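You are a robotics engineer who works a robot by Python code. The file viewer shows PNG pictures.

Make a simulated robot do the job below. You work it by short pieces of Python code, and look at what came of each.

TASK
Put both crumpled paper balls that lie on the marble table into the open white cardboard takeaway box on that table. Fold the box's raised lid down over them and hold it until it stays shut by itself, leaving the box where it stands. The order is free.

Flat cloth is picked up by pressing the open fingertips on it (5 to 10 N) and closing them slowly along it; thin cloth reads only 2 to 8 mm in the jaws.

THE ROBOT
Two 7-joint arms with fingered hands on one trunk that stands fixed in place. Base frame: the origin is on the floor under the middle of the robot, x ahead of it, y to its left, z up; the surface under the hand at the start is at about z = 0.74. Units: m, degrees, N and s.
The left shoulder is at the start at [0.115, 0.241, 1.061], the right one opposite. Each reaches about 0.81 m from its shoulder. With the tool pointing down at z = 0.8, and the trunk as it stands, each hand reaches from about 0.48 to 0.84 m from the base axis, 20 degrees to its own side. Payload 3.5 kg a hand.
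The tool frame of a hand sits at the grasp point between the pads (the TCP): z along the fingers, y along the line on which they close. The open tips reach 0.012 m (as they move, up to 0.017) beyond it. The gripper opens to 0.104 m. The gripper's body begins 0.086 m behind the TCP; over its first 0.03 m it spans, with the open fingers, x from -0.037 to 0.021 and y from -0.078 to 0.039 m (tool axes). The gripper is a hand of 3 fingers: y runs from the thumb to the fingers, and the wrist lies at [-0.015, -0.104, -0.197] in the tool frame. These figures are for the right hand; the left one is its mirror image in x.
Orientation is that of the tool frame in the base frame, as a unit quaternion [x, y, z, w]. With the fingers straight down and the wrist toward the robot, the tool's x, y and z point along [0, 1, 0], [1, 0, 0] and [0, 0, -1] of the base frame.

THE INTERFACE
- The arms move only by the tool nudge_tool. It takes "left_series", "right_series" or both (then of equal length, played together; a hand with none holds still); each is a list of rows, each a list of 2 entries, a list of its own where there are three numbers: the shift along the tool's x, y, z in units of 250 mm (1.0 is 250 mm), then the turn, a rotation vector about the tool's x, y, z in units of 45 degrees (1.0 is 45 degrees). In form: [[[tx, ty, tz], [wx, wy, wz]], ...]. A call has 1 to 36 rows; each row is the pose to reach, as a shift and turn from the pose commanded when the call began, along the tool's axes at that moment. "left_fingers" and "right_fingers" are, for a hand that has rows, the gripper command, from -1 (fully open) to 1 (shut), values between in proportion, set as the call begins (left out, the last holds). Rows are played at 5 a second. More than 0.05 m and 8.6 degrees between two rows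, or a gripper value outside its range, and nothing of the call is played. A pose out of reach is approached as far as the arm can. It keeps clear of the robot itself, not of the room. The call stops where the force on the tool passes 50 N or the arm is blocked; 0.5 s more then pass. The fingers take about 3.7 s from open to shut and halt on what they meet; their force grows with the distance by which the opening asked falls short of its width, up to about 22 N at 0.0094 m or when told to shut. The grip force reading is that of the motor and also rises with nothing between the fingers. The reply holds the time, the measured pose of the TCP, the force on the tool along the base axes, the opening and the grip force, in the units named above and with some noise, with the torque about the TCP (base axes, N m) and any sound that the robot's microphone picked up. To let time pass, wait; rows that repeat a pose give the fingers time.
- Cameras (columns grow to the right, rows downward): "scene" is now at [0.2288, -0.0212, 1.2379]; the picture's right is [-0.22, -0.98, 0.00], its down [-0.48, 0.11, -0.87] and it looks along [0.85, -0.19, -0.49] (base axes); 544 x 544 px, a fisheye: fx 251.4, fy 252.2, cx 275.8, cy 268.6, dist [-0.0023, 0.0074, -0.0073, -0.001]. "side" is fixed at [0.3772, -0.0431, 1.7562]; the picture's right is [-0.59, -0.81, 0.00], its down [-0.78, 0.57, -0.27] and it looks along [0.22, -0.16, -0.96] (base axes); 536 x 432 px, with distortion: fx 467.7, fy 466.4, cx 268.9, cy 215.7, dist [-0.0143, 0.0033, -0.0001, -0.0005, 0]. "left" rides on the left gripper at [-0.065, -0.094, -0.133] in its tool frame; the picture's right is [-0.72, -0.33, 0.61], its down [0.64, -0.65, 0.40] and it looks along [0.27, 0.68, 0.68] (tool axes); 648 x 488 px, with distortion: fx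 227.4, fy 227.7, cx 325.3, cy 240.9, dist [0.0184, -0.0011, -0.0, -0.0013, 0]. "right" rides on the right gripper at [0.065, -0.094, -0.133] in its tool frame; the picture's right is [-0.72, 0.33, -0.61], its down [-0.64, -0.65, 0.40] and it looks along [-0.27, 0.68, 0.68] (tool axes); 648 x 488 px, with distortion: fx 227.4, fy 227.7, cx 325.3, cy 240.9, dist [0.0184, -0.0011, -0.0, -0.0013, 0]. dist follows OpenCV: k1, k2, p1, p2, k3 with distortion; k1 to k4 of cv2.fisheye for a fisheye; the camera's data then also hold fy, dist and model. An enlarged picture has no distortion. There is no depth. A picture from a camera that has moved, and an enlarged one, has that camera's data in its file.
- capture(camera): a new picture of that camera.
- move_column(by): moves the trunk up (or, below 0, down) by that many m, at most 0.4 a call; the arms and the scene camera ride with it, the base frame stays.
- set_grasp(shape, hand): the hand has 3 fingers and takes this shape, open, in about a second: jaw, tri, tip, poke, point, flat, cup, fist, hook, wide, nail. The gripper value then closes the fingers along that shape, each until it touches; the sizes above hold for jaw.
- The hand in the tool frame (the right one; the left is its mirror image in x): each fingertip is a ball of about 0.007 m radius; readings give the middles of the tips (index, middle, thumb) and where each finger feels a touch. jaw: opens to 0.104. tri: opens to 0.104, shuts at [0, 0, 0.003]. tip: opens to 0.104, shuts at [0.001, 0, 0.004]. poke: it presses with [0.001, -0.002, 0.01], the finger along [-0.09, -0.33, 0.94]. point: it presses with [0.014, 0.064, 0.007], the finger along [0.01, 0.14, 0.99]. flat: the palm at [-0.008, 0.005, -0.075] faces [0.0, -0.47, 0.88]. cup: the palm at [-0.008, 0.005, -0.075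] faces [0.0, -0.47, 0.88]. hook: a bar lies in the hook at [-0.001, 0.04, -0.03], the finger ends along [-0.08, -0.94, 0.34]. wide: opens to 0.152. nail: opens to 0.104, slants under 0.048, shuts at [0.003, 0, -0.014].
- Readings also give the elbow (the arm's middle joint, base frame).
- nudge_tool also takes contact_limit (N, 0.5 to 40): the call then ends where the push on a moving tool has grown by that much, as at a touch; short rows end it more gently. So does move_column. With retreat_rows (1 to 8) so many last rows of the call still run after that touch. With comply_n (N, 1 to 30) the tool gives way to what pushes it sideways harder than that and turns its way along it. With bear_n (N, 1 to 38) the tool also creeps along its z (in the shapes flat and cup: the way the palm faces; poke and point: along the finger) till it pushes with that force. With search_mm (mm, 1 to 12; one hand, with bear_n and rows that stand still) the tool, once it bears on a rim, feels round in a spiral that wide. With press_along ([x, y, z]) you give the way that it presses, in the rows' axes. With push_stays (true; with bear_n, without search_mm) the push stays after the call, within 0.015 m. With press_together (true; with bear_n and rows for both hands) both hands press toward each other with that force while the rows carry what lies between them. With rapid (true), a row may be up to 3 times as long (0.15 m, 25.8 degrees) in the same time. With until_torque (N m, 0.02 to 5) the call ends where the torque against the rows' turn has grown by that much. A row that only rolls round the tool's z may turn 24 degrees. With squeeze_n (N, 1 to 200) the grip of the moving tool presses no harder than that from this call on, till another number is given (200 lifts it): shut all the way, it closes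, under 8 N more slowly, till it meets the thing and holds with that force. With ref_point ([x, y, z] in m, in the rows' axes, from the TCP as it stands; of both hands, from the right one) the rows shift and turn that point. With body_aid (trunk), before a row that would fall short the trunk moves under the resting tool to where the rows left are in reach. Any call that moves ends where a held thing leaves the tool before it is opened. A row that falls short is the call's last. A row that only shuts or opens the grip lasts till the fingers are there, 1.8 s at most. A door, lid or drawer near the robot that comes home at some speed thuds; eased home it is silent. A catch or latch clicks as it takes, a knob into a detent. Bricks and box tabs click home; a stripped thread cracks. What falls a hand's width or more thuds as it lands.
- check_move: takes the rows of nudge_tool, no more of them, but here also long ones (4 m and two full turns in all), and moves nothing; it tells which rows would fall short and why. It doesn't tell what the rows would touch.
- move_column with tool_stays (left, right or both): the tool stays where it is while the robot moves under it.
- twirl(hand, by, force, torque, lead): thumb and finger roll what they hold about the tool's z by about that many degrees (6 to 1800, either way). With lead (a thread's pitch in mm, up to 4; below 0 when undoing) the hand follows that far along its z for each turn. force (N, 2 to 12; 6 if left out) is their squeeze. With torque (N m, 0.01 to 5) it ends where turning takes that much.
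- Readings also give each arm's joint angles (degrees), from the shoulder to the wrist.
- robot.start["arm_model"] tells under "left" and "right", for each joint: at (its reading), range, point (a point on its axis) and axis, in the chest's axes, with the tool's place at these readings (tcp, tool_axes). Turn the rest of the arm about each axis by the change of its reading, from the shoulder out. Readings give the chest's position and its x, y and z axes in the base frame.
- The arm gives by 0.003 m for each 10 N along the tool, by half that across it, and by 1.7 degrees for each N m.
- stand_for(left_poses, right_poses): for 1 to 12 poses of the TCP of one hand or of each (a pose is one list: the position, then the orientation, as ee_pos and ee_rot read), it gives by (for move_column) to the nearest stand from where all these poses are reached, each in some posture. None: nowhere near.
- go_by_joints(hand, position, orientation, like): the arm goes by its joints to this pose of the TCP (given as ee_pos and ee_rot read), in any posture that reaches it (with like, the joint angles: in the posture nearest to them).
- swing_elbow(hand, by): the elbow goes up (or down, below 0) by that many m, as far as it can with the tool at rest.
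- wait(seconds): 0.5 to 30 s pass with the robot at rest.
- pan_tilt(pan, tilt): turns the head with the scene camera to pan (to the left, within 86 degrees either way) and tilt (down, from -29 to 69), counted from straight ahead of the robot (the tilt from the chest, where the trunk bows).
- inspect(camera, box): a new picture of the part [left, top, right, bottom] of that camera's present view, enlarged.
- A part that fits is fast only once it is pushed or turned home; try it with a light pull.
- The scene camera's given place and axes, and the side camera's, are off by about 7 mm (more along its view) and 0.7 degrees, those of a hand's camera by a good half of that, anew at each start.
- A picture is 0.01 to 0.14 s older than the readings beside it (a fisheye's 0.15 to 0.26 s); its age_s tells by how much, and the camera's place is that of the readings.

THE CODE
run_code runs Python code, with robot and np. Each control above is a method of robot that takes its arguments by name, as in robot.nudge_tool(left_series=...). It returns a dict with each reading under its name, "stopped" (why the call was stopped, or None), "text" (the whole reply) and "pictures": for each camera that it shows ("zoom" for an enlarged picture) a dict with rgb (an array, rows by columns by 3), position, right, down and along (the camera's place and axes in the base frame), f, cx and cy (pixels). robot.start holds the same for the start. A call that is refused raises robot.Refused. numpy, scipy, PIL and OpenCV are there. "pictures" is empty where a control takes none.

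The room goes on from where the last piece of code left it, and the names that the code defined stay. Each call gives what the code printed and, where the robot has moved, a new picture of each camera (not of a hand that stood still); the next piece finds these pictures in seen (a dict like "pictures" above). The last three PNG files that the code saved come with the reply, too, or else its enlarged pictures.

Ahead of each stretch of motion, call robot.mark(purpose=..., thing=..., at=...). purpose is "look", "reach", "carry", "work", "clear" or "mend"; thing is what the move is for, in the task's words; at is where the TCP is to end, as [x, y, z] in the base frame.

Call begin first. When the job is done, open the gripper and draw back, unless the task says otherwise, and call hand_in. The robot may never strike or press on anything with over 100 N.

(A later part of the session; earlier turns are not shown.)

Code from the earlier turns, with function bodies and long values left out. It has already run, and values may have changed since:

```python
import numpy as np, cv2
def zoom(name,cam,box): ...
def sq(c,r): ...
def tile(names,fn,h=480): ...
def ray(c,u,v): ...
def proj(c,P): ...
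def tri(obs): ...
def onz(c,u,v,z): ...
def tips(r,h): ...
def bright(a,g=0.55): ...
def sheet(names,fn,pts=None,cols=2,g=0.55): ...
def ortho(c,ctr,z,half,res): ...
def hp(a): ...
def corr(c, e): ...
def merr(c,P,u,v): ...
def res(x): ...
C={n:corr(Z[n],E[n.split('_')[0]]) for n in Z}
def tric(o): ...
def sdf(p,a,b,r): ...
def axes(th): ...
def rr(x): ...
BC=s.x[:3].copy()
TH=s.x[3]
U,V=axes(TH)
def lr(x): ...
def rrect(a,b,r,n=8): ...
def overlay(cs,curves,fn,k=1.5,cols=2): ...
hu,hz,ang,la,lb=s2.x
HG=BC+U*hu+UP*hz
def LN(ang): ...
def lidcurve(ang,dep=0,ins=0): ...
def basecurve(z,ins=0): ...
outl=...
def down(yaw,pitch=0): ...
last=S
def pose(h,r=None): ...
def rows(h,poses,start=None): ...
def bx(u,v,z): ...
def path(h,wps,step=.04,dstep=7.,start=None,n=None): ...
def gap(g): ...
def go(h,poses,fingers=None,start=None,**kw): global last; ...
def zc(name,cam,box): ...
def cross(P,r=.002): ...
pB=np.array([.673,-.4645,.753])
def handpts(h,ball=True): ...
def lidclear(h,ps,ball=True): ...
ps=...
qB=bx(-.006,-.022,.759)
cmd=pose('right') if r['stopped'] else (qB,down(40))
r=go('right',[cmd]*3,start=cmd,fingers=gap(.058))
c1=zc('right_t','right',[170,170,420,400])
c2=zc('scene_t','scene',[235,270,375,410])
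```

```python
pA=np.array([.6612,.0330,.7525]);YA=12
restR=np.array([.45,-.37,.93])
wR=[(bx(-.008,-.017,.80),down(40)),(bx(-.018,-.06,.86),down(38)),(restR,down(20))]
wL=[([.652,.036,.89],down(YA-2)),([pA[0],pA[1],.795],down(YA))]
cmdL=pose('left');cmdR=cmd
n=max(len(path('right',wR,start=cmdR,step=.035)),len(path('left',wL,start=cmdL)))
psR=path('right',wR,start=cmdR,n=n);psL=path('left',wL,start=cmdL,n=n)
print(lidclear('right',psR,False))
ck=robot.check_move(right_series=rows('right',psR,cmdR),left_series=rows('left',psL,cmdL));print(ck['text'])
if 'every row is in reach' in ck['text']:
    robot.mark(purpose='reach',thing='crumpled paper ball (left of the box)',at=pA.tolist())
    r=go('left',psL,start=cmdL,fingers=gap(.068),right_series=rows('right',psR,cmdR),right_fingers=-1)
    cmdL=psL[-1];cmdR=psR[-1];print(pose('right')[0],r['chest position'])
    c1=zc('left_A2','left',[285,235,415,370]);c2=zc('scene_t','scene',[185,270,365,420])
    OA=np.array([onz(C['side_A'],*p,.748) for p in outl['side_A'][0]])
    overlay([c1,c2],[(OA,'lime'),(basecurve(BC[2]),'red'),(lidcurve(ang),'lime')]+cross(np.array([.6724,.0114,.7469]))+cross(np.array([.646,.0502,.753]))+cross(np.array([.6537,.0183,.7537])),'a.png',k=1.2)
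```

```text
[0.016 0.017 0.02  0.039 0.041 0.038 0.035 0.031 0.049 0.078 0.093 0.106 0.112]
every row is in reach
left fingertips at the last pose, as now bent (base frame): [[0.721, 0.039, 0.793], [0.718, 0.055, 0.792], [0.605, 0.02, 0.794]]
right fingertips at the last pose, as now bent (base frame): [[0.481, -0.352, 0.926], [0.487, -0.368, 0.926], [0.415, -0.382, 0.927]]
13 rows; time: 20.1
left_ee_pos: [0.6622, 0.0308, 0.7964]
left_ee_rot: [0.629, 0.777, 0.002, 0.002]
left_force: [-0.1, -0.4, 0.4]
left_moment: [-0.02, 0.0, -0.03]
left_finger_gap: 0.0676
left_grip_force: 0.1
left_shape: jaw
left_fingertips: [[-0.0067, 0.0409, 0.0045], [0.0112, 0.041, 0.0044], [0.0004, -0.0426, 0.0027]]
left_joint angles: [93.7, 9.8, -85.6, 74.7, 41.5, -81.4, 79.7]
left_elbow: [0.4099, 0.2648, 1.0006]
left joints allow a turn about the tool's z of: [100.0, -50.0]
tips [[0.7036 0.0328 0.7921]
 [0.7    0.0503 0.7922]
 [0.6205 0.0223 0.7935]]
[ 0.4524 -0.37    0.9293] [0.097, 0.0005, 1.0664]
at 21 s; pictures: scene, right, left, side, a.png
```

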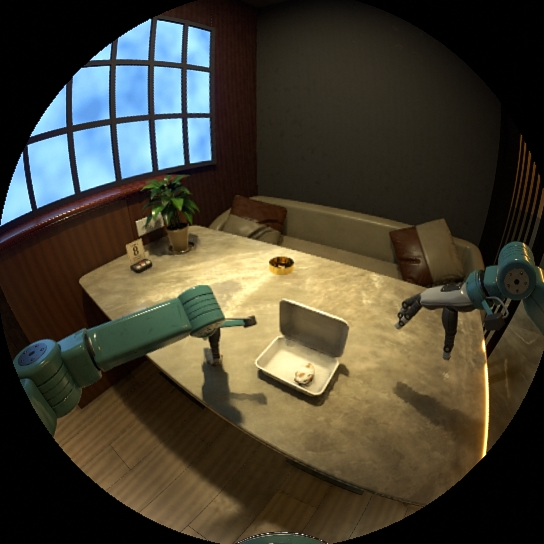

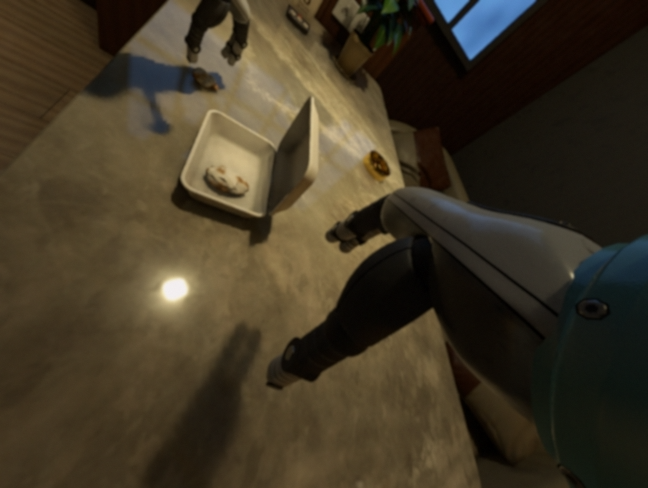

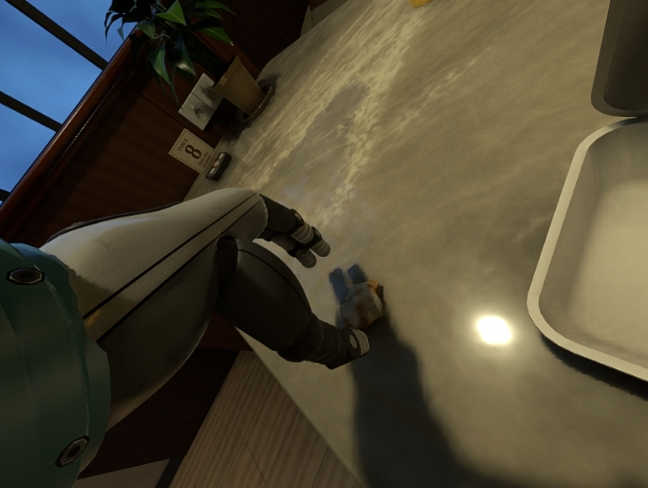

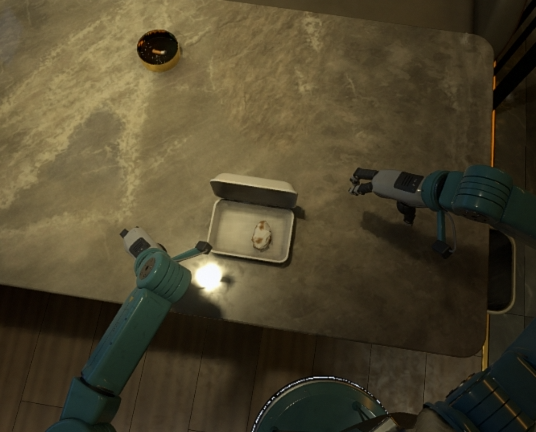

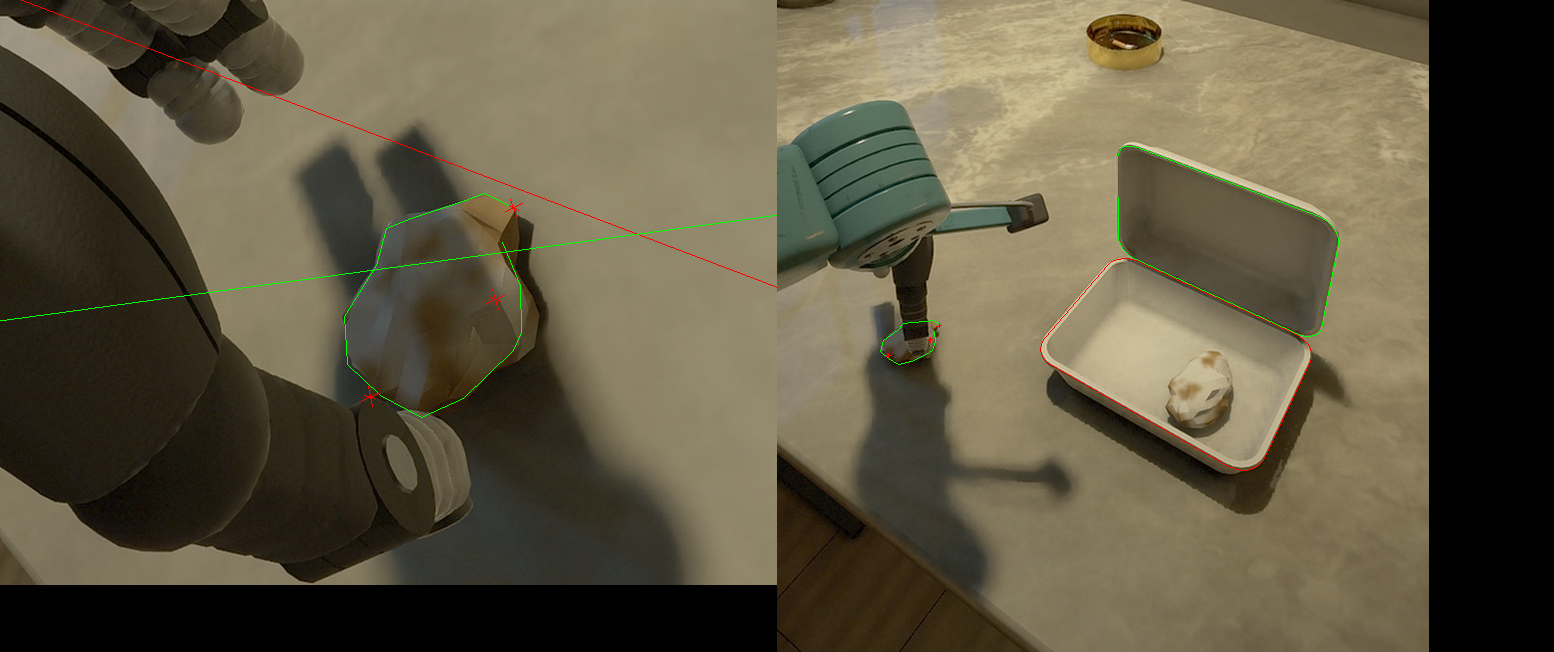

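```python
pA=np.array([.662,.0333,.7525])
robot.mark(purpose='reach',thing='crumpled paper ball (left of the box)',at=pA.tolist())
r=go('left',path('left',[(pA,down(YA))],step=.012),contact_limit=4)
print(r['stopped'])
if not r['stopped']:
    r=go('left',[pose('left')]*4,fingers=1,squeeze_n=5)
c1=zc('left_A2','left',[285,215,415,350]);c2=zc('right_t','right',[165,35,255,115])
overlay([c1,c2],[],'a.png',k=1.2)
```

```text
5 rows; time: 23.3
left_ee_pos: [0.6633, 0.0351, 0.7521]
left_ee_rot: [0.629, 0.777, 0.0, 0.0]
left_force: [0.8, 0.6, -0.4]
left_moment: [0.0, 0.0, 0.0]
left_finger_gap: 0.0675
left_grip_force: 0.0
left_shape: jaw
left_fingertips: [[-0.0067, 0.0409, 0.0045], [0.0112, 0.041, 0.0044], [0.0004, -0.0426, 0.0027]]
left_touch: [-, [0.0074, 0.0412, 0.0118], -]
left_joint angles: [89.3, 9.5, -86.9, 72.1, 38.2, -77.3, 80.4]
left_elbow: [0.4042, 0.2624, 0.9773]
left joints allow a turn about the tool's z of: [100.0, -50.0]
tips [[0.7047 0.0371 0.7476]
 [0.7011 0.0546 0.7477]
 [0.6216 0.0266 0.7494]]
None
4 rows; time: 26.5
left_ee_pos: [0.6632, 0.035, 0.752]
left_ee_rot: [0.629, 0.777, 0.0, 0.0]
left_force: [0.1, 0.1, 0.8]
left_mean force: [0.22, 0.14, 0.56]
left_moment: [-0.03, -0.04, -0.01]
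left_finger_gap: 0.029
left_grip_force: 4.7
left_shape: jaw
left_fingertips: [[-0.0061, 0.0198, 0.0042], [0.0105, 0.0184, 0.0036], [0.0007, -0.0234, 0.0028]]
left_touch: [[-0.0059, 0.016, 0.003], [0.0098, 0.0119, 0.0042], [0.0004, -0.0184, 0.0038]]
left_joint angles: [89.3, 9.5, -86.9, 72.1, 38.2, -77.3, 80.5]
left_elbow: [0.4042, 0.2624, 0.9773]
left joints allow a turn about the tool's z of: [100.0, -50.0]
tips [[0.6838 0.0332 0.7478]
 [0.679  0.0491 0.7484]
 [0.6402 0.0308 0.7492]]
at 27 s; pictures: scene, left, side, a.png
```

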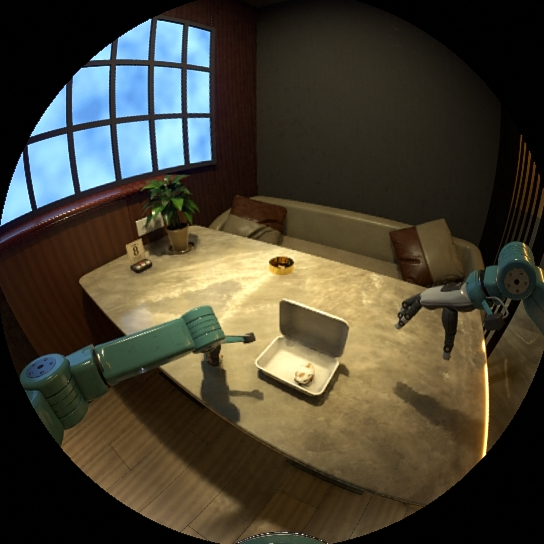

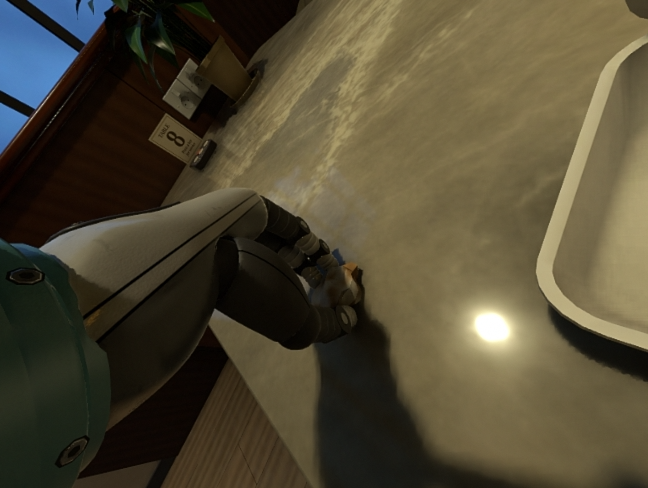

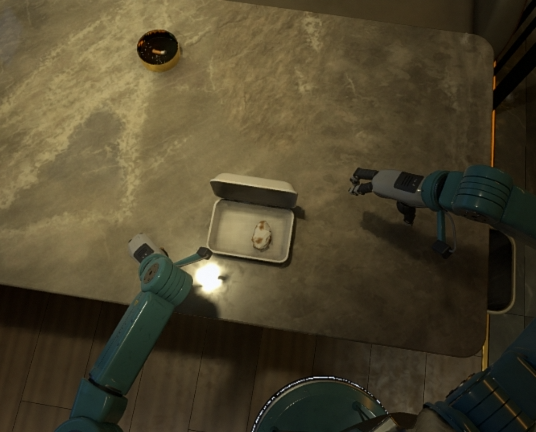

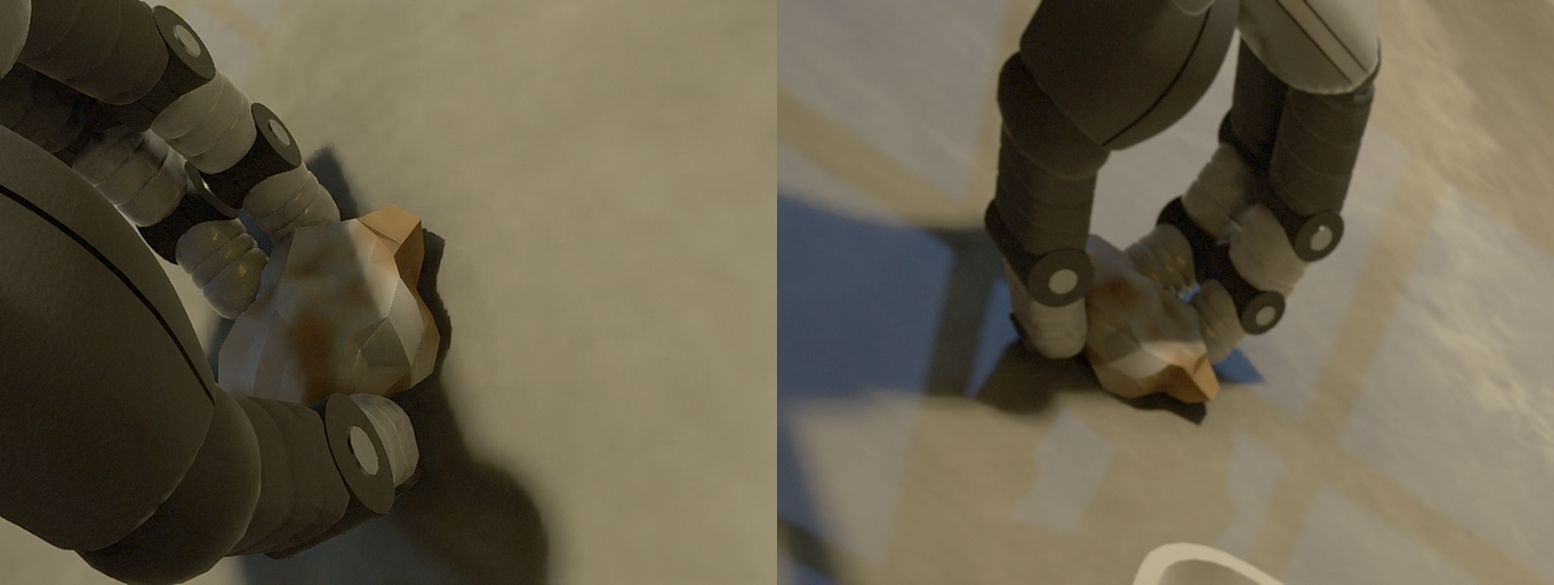

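```python
YP=-8;qA=bx(-.005,.033,.7575)
p0=pose('left')[0]
ps=path('left',[(p0+[-.002,-.004,.035],down(YA-1)),(bx(-.04,.115,.822),down(2)),(bx(-.007,.033,.80),down(YP))],step=.03)
print(lidclear('left',ps+[(qA,down(YP))],False))
robot.mark(purpose='carry',thing='second crumpled paper ball into the takeaway box',at=qA.tolist())
r=go('left',ps);print(ps[-1][0],r['stopped'])
c1=zc('left_t','left',[250,150,530,420]);c2=zc('right_t','right',[170,60,340,230])
overlay([c1,c2],[(basecurve(BC[2]),'red')],'a.png',k=1.2)
```

```text
[0.111 0.111 0.111 0.106 0.091 0.066 0.045 0.026 0.017 0.012 0.01  0.008]
11 rows; time: 30.1
left_ee_pos: [0.6028, -0.1318, 0.8005]
left_ee_rot: [0.755, 0.656, -0.001, -0.001]
left_force: [-0.3, 0.2, 0.1]
left_moment: [-0.03, -0.01, -0.01]
left_finger_gap: 0.0276
left_grip_force: 5.0
left_shape: jaw
left_fingertips: [[-0.0069, 0.02, 0.0035], [0.0111, 0.0173, 0.0042], [0.0, -0.0225, 0.003]]
left_touch: [[-0.0051, 0.0144, 0.0025], [0.0084, 0.0121, 0.0036], [0.0001, -0.0171, 0.0047]]
left_joint angles: [93.9, -10.5, -86.3, 64.3, 42.8, -76.3, 70.5]
left_elbow: [0.3986, 0.158, 1.0002]
left joints allow a turn about the tool's z of: [80.0, -20.0]
tips [[ 0.6216 -0.1414  0.7969]
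 [ 0.6215 -0.1232  0.7962]
 [ 0.5805 -0.1287  0.7976]]
[ 0.6046 -0.134   0.8   ] None
at 31 s; pictures: scene, left, side, a.png
```

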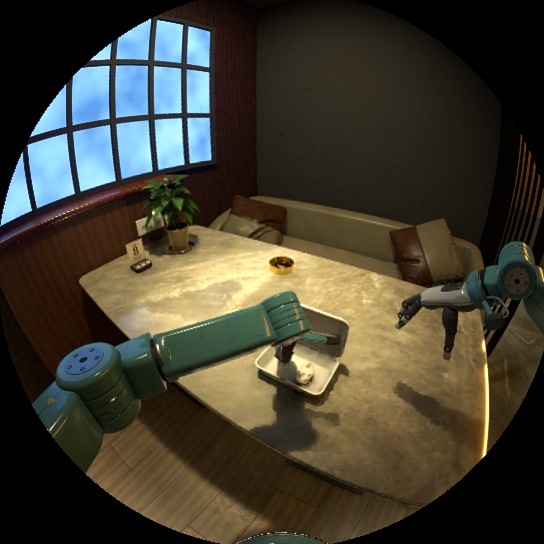

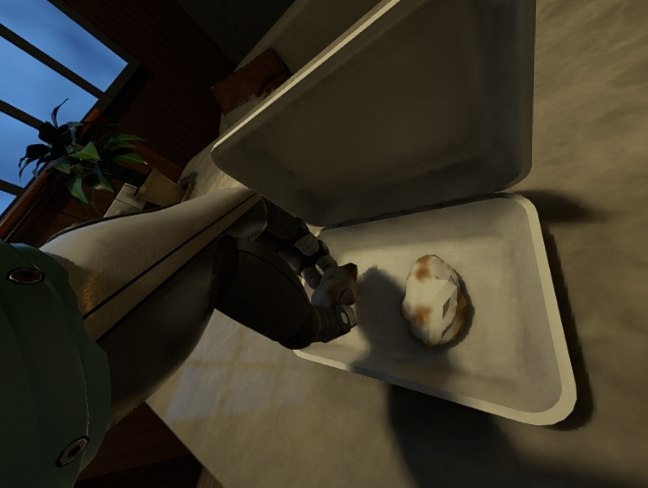

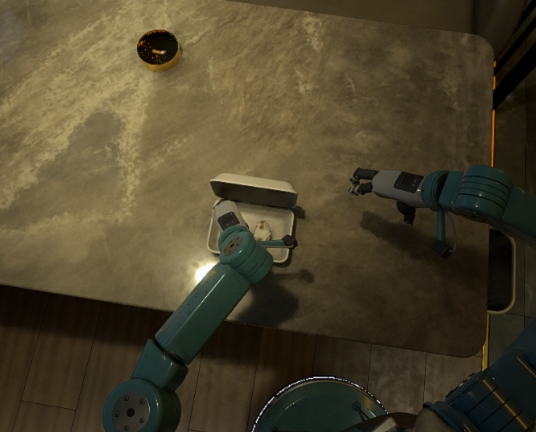

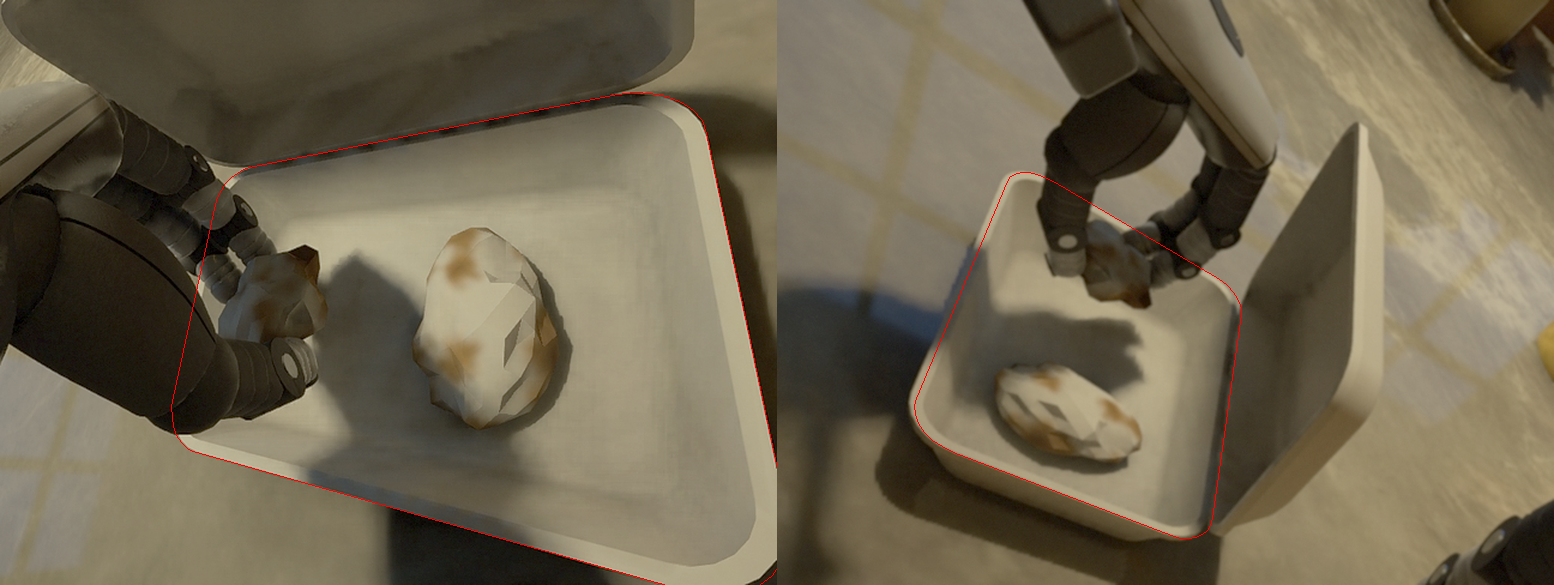

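```python
qA=bx(-.006,.033,.758)
robot.mark(purpose='carry',thing='second crumpled paper ball into the takeaway box',at=qA.tolist())
r=go('left',path('left',[(qA,down(YP))],step=.012),contact_limit=2.5)
print(r['stopped'])
robot.mark(purpose='clear',thing='second crumpled paper ball in the takeaway box',at=pose('left')[0].tolist())
r=go('left',[pose('left')]*3,fingers=gap(.05))
c1=zc('left_t','left',[250,150,530,420]);c2=zc('right_t','right',[170,60,340,230])
overlay([c1,c2],[(basecurve(BC[2]),'red')],'a.png',k=1.2)
def inbox(p):p=np.array(p)-[BC[0],BC[1],0];return np.stack([p@U,p@V,p[...,2]],-1)
print(inbox(pose('left')[0]),inbox(tips(last,'left')))
```

```text
5 rows; time: 33.2
left_ee_pos: [0.6056, -0.1366, 0.757]
left_ee_rot: [0.755, 0.656, -0.001, -0.001]
left_force: [0.6, -0.1, -0.5]
left_moment: [-0.01, 0.0, 0.0]
left_finger_gap: 0.0276
left_grip_force: 5.2
left_shape: jaw
left_fingertips: [[-0.0069, 0.02, 0.0035], [0.0111, 0.0173, 0.0042], [0.0004, -0.0231, 0.0026]]
left_touch: [[-0.0049, 0.0142, 0.0027], [0.0088, 0.012, 0.0038], [0.0005, -0.0167, 0.0035]]
left_joint angles: [90.2, -12.4, -89.8, 59.0, 40.7, -70.9, 71.3]
left_elbow: [0.394, 0.1465, 0.9854]
left joints allow a turn about the tool's z of: [70.0, -20.0]
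tips [[ 0.6244 -0.1462  0.7534]
 [ 0.6243 -0.128   0.7527]
 [ 0.5828 -0.133   0.7545]]
None
3 rows; time: 35.1
left_ee_pos: [0.6057, -0.1365, 0.7572]
left_ee_rot: [0.755, 0.656, -0.001, -0.001]
left_force: [0.7, 0.1, -0.2]
left_mean force: [-0.05, 0.07, 0.28]
left_moment: [0.01, -0.02, 0.0]
left_finger_gap: 0.0484
left_grip_force: 0.0
left_shape: jaw
left_fingertips: [[-0.0049, 0.0317, 0.0042], [0.0109, 0.0321, 0.0039], [-0.0002, -0.0325, 0.0027]]
left_joint angles: [90.2, -12.4, -89.8, 59.0, 40.7, -70.9, 71.4]
left_elbow: [0.3935, 0.1474, 0.9822]
left joints allow a turn about the tool's z of: [70.0, -20.0]
tips [[ 0.6364 -0.1458  0.7529]
 [ 0.639  -0.1302  0.7532]
 [ 0.5735 -0.1322  0.7546]]
[-0.0044  0.032   0.7572] [[ 0.0239  0.047   0.7529]
 [ 0.0147  0.0599  0.7532]
 [-0.0303  0.0124  0.7546]]
at 36 s; pictures: scene, left, side, a.png
```

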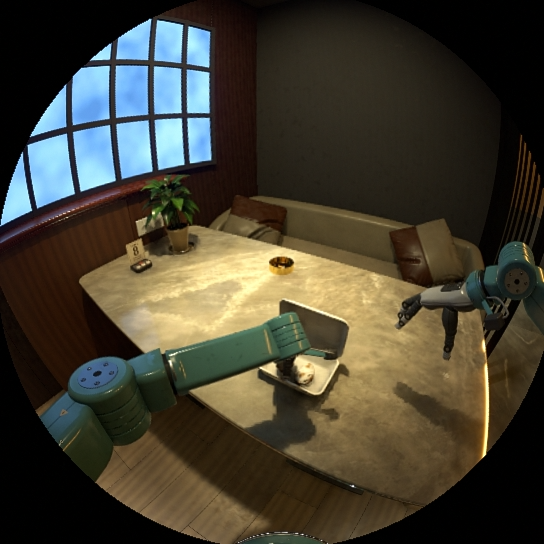

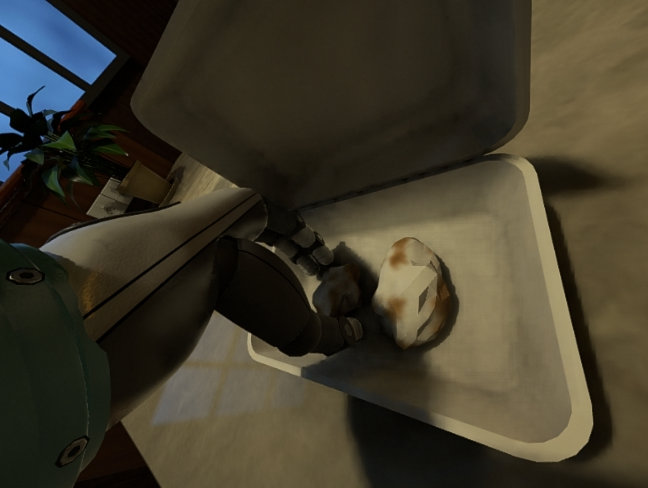

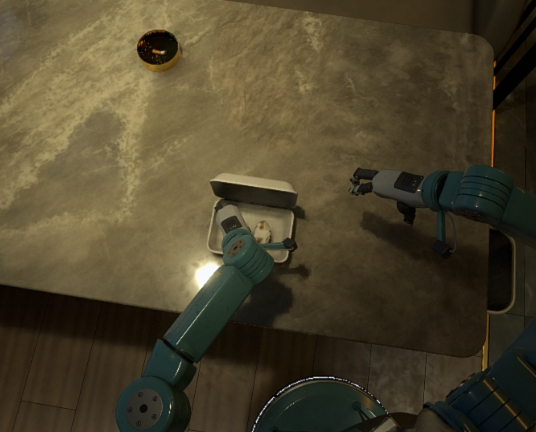

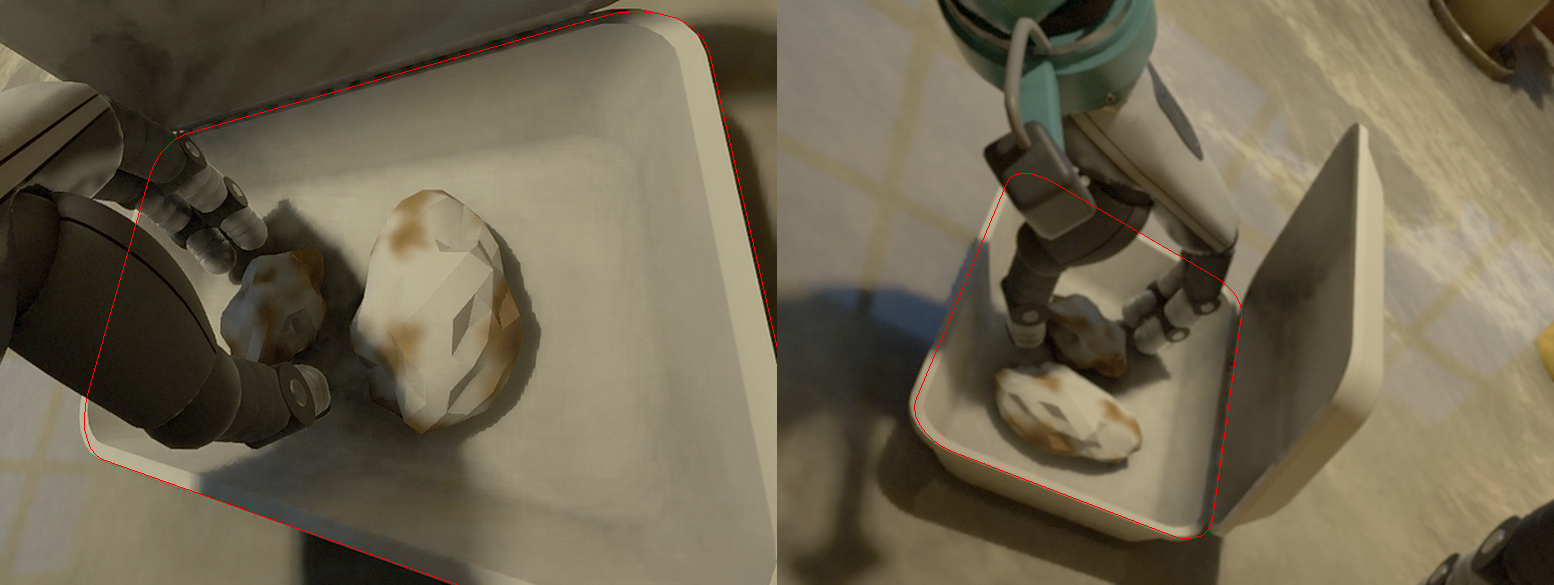

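```python
c2=zc('right_t','right',[240,85,350,225])
overlay([c2,C['side_box'],C['left_box'],C['right_box']],[(lidcurve(ang),'lime'),(lidcurve(ang,.02,.011),'cyan')],'a.png',k=1.2)
LD=.020
YL=np.degrees(TH)
TIP=np.array([.0026,.0583,.004])
def foldpose(deg,rad,extra=0):
    L,N=LN(np.radians(deg));R=down(YL)
    return HG+L*rad+N*(LD+.007+extra)-R.apply(TIP),R
pre=foldpose(88.4,.104,.011)
print(inbox(pre[0]))
lift=(bx(-.010,.030,.80),down(YP-2))
wp=[(bx(-.035,.018,.875),down(-25)),(bx(-.022,.008,.922),down(-38)),(bx(.028,0,.925),down(YL)),pre]
ps=path('left',wp,start=lift,step=.025,dstep=6)
print(np.array([inbox(p+r.apply(TIP)) for p,r in ps]))
arc=[foldpose(d,.1) for d in(70,50,30,10,0)]
print(robot.check_move(left_series=rows('left',[lift]+ps+arc))['text'])
```

```text
[ 0.0382 -0.0026  0.8869]
[[ 0.0333  0.0637  0.802 ]
 [ 0.0281  0.0599  0.8134]
 [ 0.0226  0.0538  0.83  ]
 [ 0.0191  0.0469  0.8485]
 [ 0.0186  0.0413  0.8667]
 [ 0.0216  0.0357  0.8866]
 [ 0.0281  0.0266  0.9075]
 [ 0.0359  0.0172  0.9181]
 [ 0.0547  0.0095  0.9199]
 [ 0.079   0.0041  0.9209]
 [ 0.0899  0.0017  0.9179]
 [ 0.0947  0.0005  0.9026]
 [ 0.0963  0.      0.889 ]
 [ 0.0965 -0.      0.8829]]
every row is in reach
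left fingertips at the last pose, as now bent (base frame): [[0.534, -0.123, 0.805], [0.546, -0.111, 0.805], [0.493, -0.073, 0.806]]
at 39 s; pictures: scene, side, a.png
```

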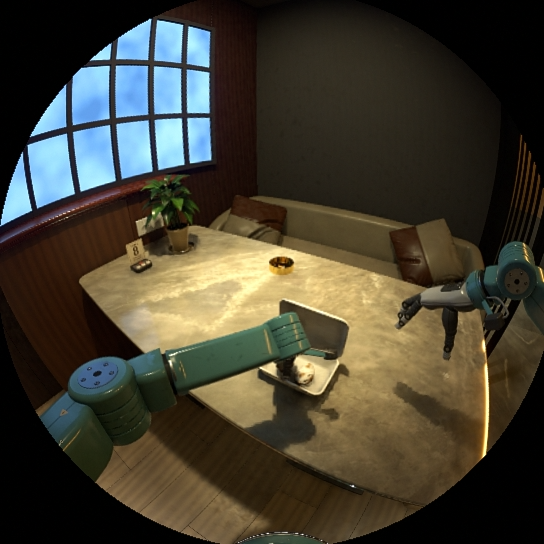

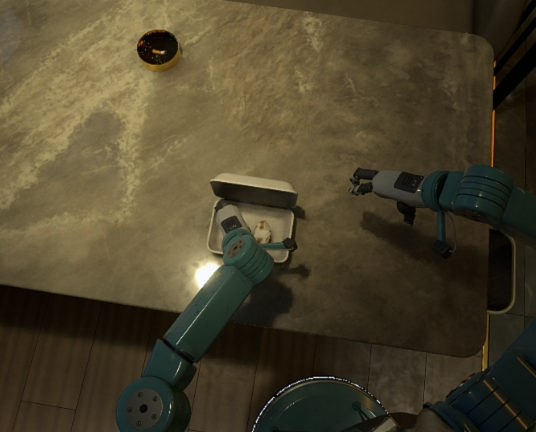

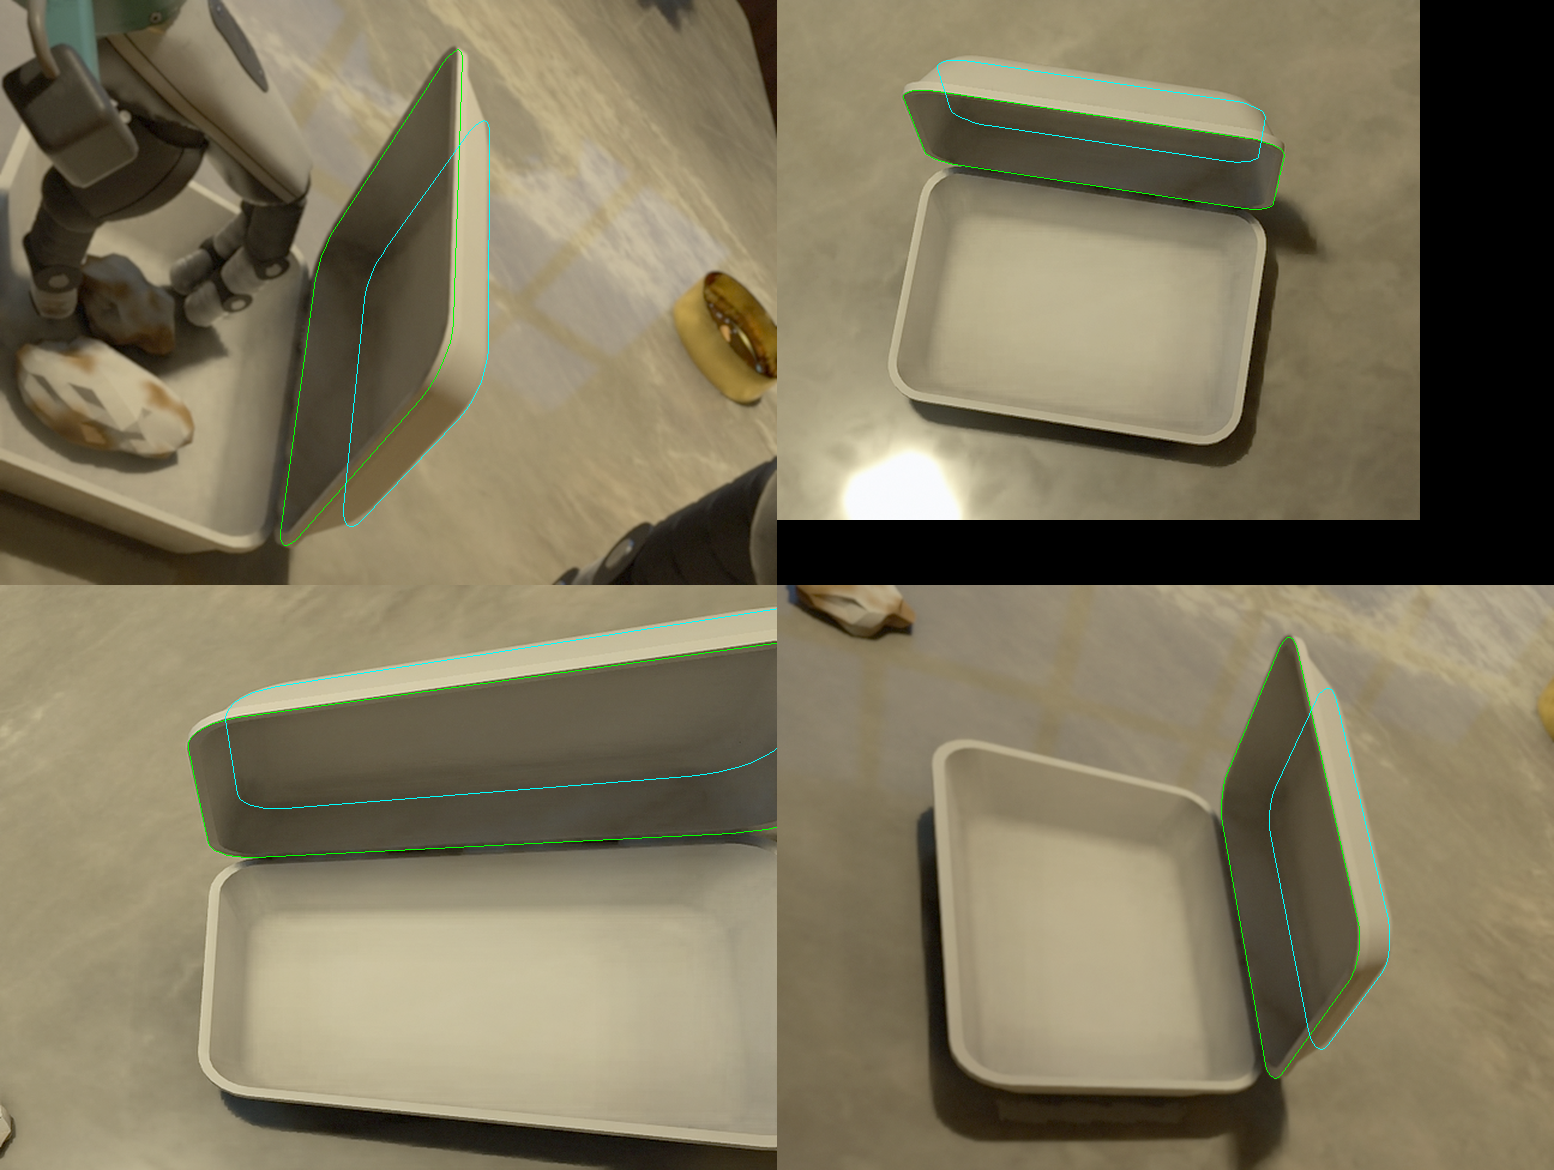

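```python
wp=[(bx(-.005,.030,.797),down(YP-1)),(bx(-.032,.018,.87),down(-24)),(bx(-.022,.008,.924),down(-38)),(bx(.028,0,.927),down(YL)),pre]
ps=path('left',wp,step=.028,dstep=6)
print(np.array([inbox(p+r.apply(TIP)) for p,r in ps]))
robot.mark(purpose='reach',thing="the box's raised lid",at=pre[0].tolist())
r=go('left',ps,fingers=-1);print(r['stopped'],inbox(pose('left')[0]),inbox(tips(last,'left')))
def look(a,fn='a.png'):
    cs=[zc('right_t','right',[170,60,340,230]),zc('scene_t','scene',[245,285,365,405]),zc('side_t','side',[195,160,315,280]),zc('left_t','left',[250,120,560,440])]
    overlay(cs,[(basecurve(BC[2]),'red'),(lidcurve(np.radians(a)),'lime')],fn,k=1.2)
look(88.4)
```

```text
[[0.0409 0.0686 0.7594]
 [0.0411 0.0679 0.7712]
 [0.0409 0.0667 0.788 ]
 [0.0383 0.0632 0.8083]
 [0.031  0.0557 0.8285]
 [0.0237 0.047  0.8482]
 [0.0217 0.0409 0.8673]
 [0.0249 0.0348 0.889 ]
 [0.0299 0.0264 0.9097]
 [0.0357 0.0174 0.92  ]
 [0.0555 0.0092 0.9219]
 [0.0814 0.0036 0.9229]
 [0.0909 0.0015 0.918 ]
 [0.095  0.0004 0.9022]
 [0.0963 0.     0.889 ]
 [0.0965 0.     0.8829]]
16 rows; time: 43.0
left_ee_pos: [0.6102, -0.1915, 0.8867]
left_ee_rot: [0.924, 0.382, 0.001, -0.001]
left_force: [-0.5, 0.5, 0.3]
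left_moment: [-0.02, 0.0, 0.02]
left_finger_gap: 0.0991
left_grip_force: 0.1
left_shape: jaw
left_fingertips: [[-0.0057, 0.0581, 0.0027], [0.0112, 0.059, 0.0042], [0.0006, -0.0605, 0.0031]]
left_joint angles: [106.2, -16.3, -84.8, 47.3, 74.2, -59.3, 21.4]
left_elbow: [0.3964, 0.1277, 1.065]
left joints allow a turn about the tool's z of: [20.0, -30.0]
tips [[ 0.6472 -0.2367  0.8839]
 [ 0.6598 -0.2254  0.8825]
 [ 0.5679 -0.1482  0.8837]]
None [ 0.0375 -0.0038  0.8867] [[ 0.0956 -0.0098  0.8839]
 [ 0.0966  0.0071  0.8825]
 [-0.023  -0.003   0.8837]]
at 44 s; pictures: scene, left, side, a.png
```

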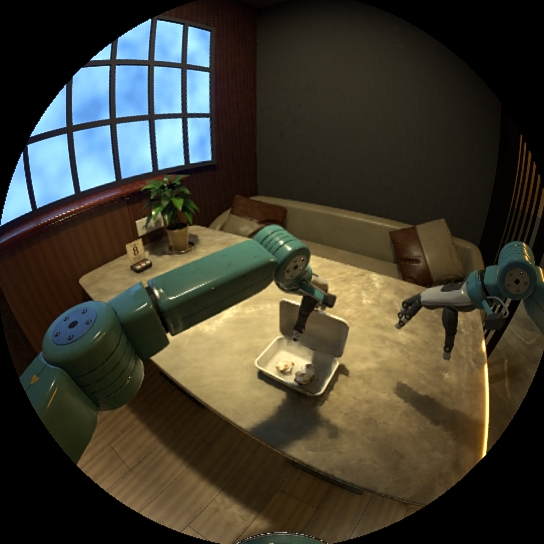

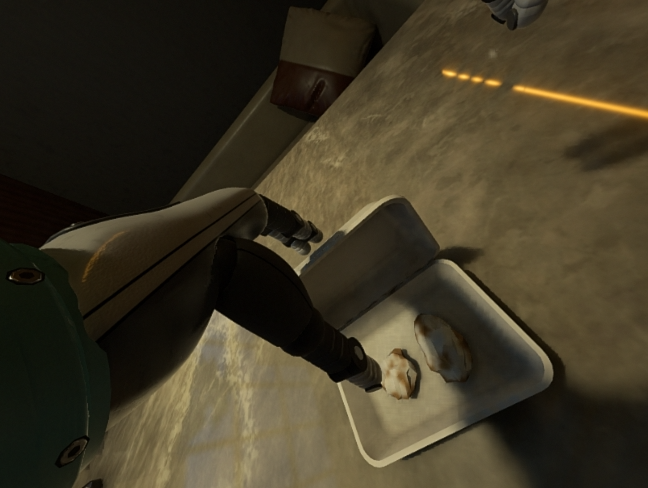

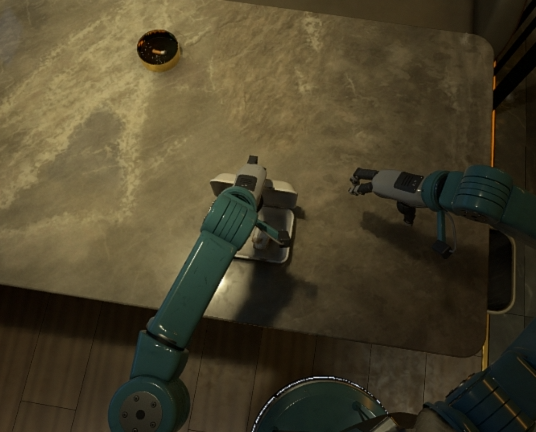

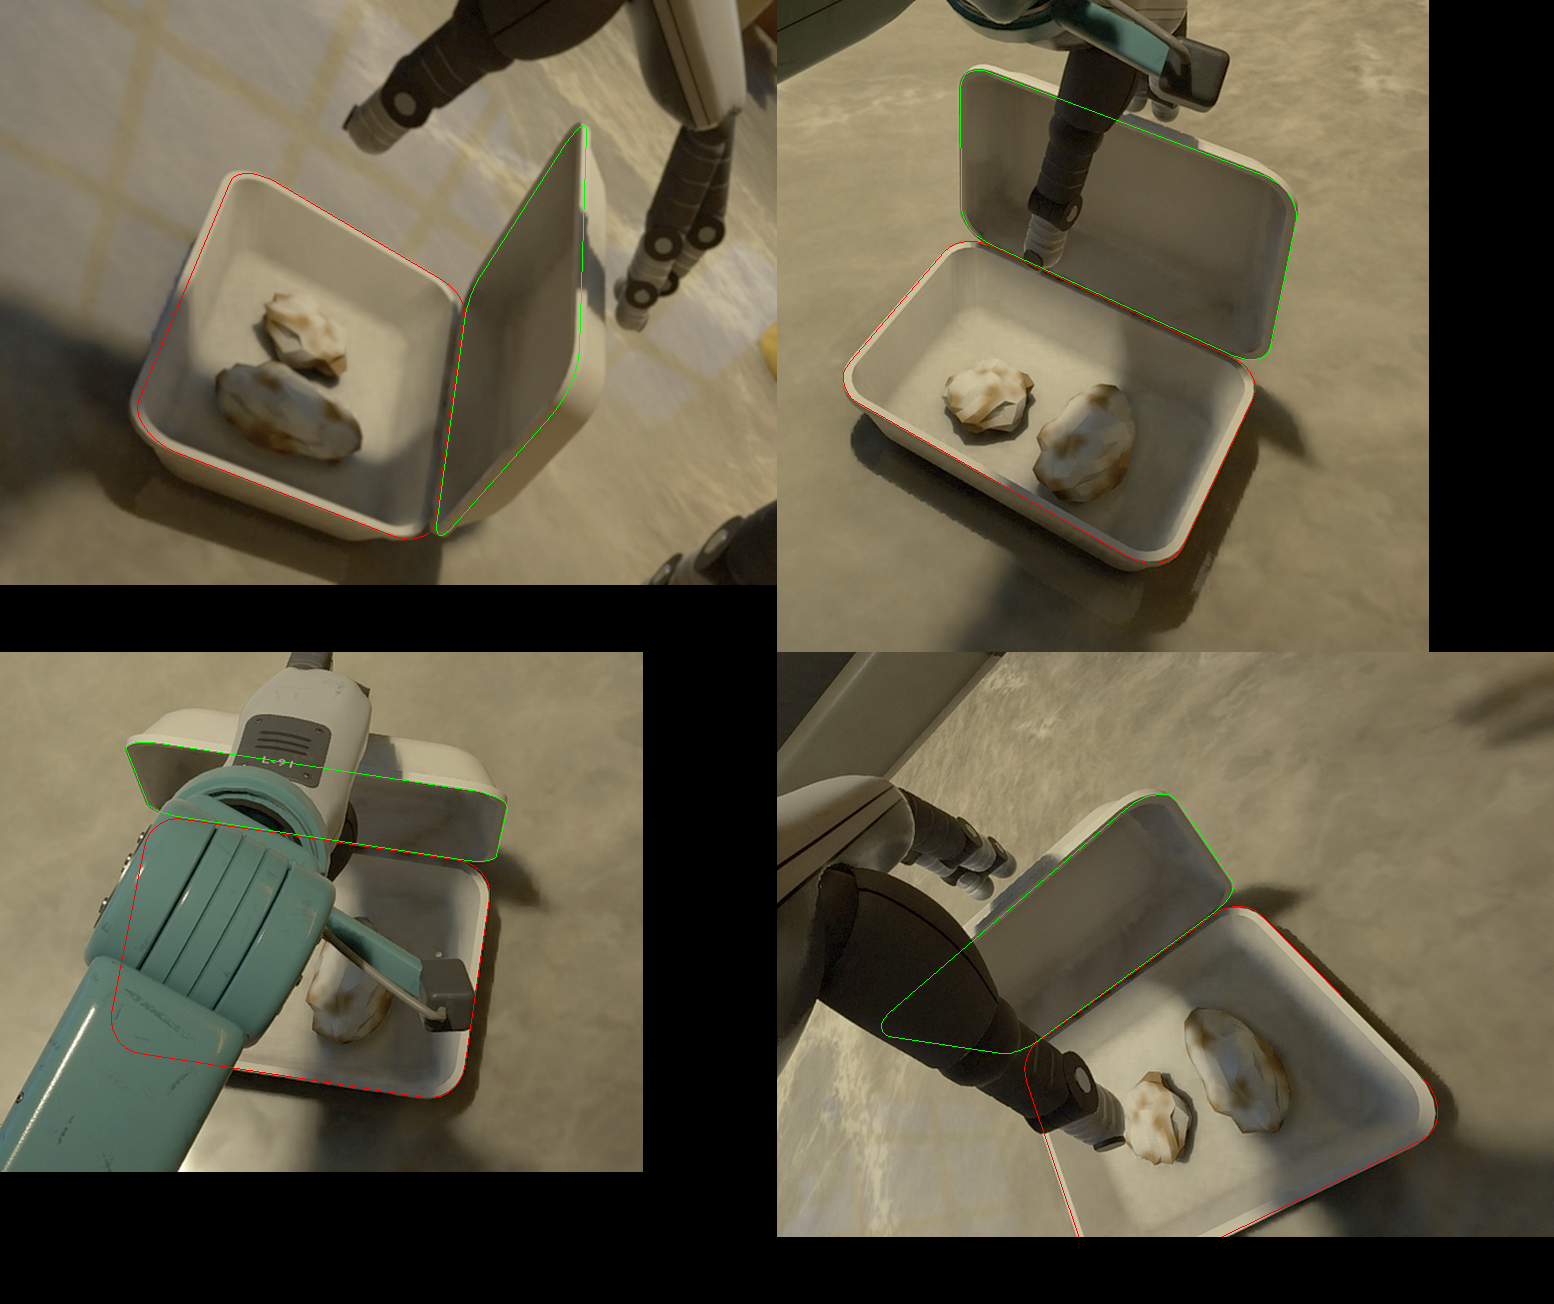

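```python
def radf(d):return np.interp(d,[0,40,70,88.4],[.086,.091,.097,.103])
end=foldpose(0,radf(0))
robot.mark(purpose='work',thing="fold the box's lid down",at=end[0].tolist())
ps=[foldpose(88.4,.1035,.006),foldpose(88.4,.103,0)]+[foldpose(d,radf(d)) for d in (85.5,82,78,74,71,70)]
r=go('left',ps,start=pre);cmdL=ps[-1];print(r['stopped'],inbox(pose('left')[0]),inbox(cmdL[0]))
look(70)
```

```text
8 rows; time: 46.2
left_ee_pos: [0.5814, -0.1606, 0.8833]
left_ee_rot: [0.924, 0.382, 0.001, -0.001]
left_force: [-0.2, 0.1, -0.6]
left_moment: [-0.01, 0.0, 0.05]
left_finger_gap: 0.0991
left_grip_force: 0.0
left_shape: jaw
left_fingertips: [[-0.0057, 0.0581, 0.0027], [0.0112, 0.059, 0.0042], [0.0006, -0.0605, 0.0031]]
left_joint angles: [106.9, -5.5, -88.0, 68.3, 71.0, -60.4, 33.6]
left_elbow: [0.41, 0.1832, 1.0695]
left joints allow a turn about the tool's z of: [50.0, -50.0]
tips [[ 0.6184 -0.2058  0.8805]
 [ 0.631  -0.1945  0.8791]
 [ 0.5391 -0.1173  0.8803]]
None [-0.0047 -0.0022  0.8833] [-0.0047 -0.0026  0.8823]
at 47 s; pictures: scene, left, side, a.png
```

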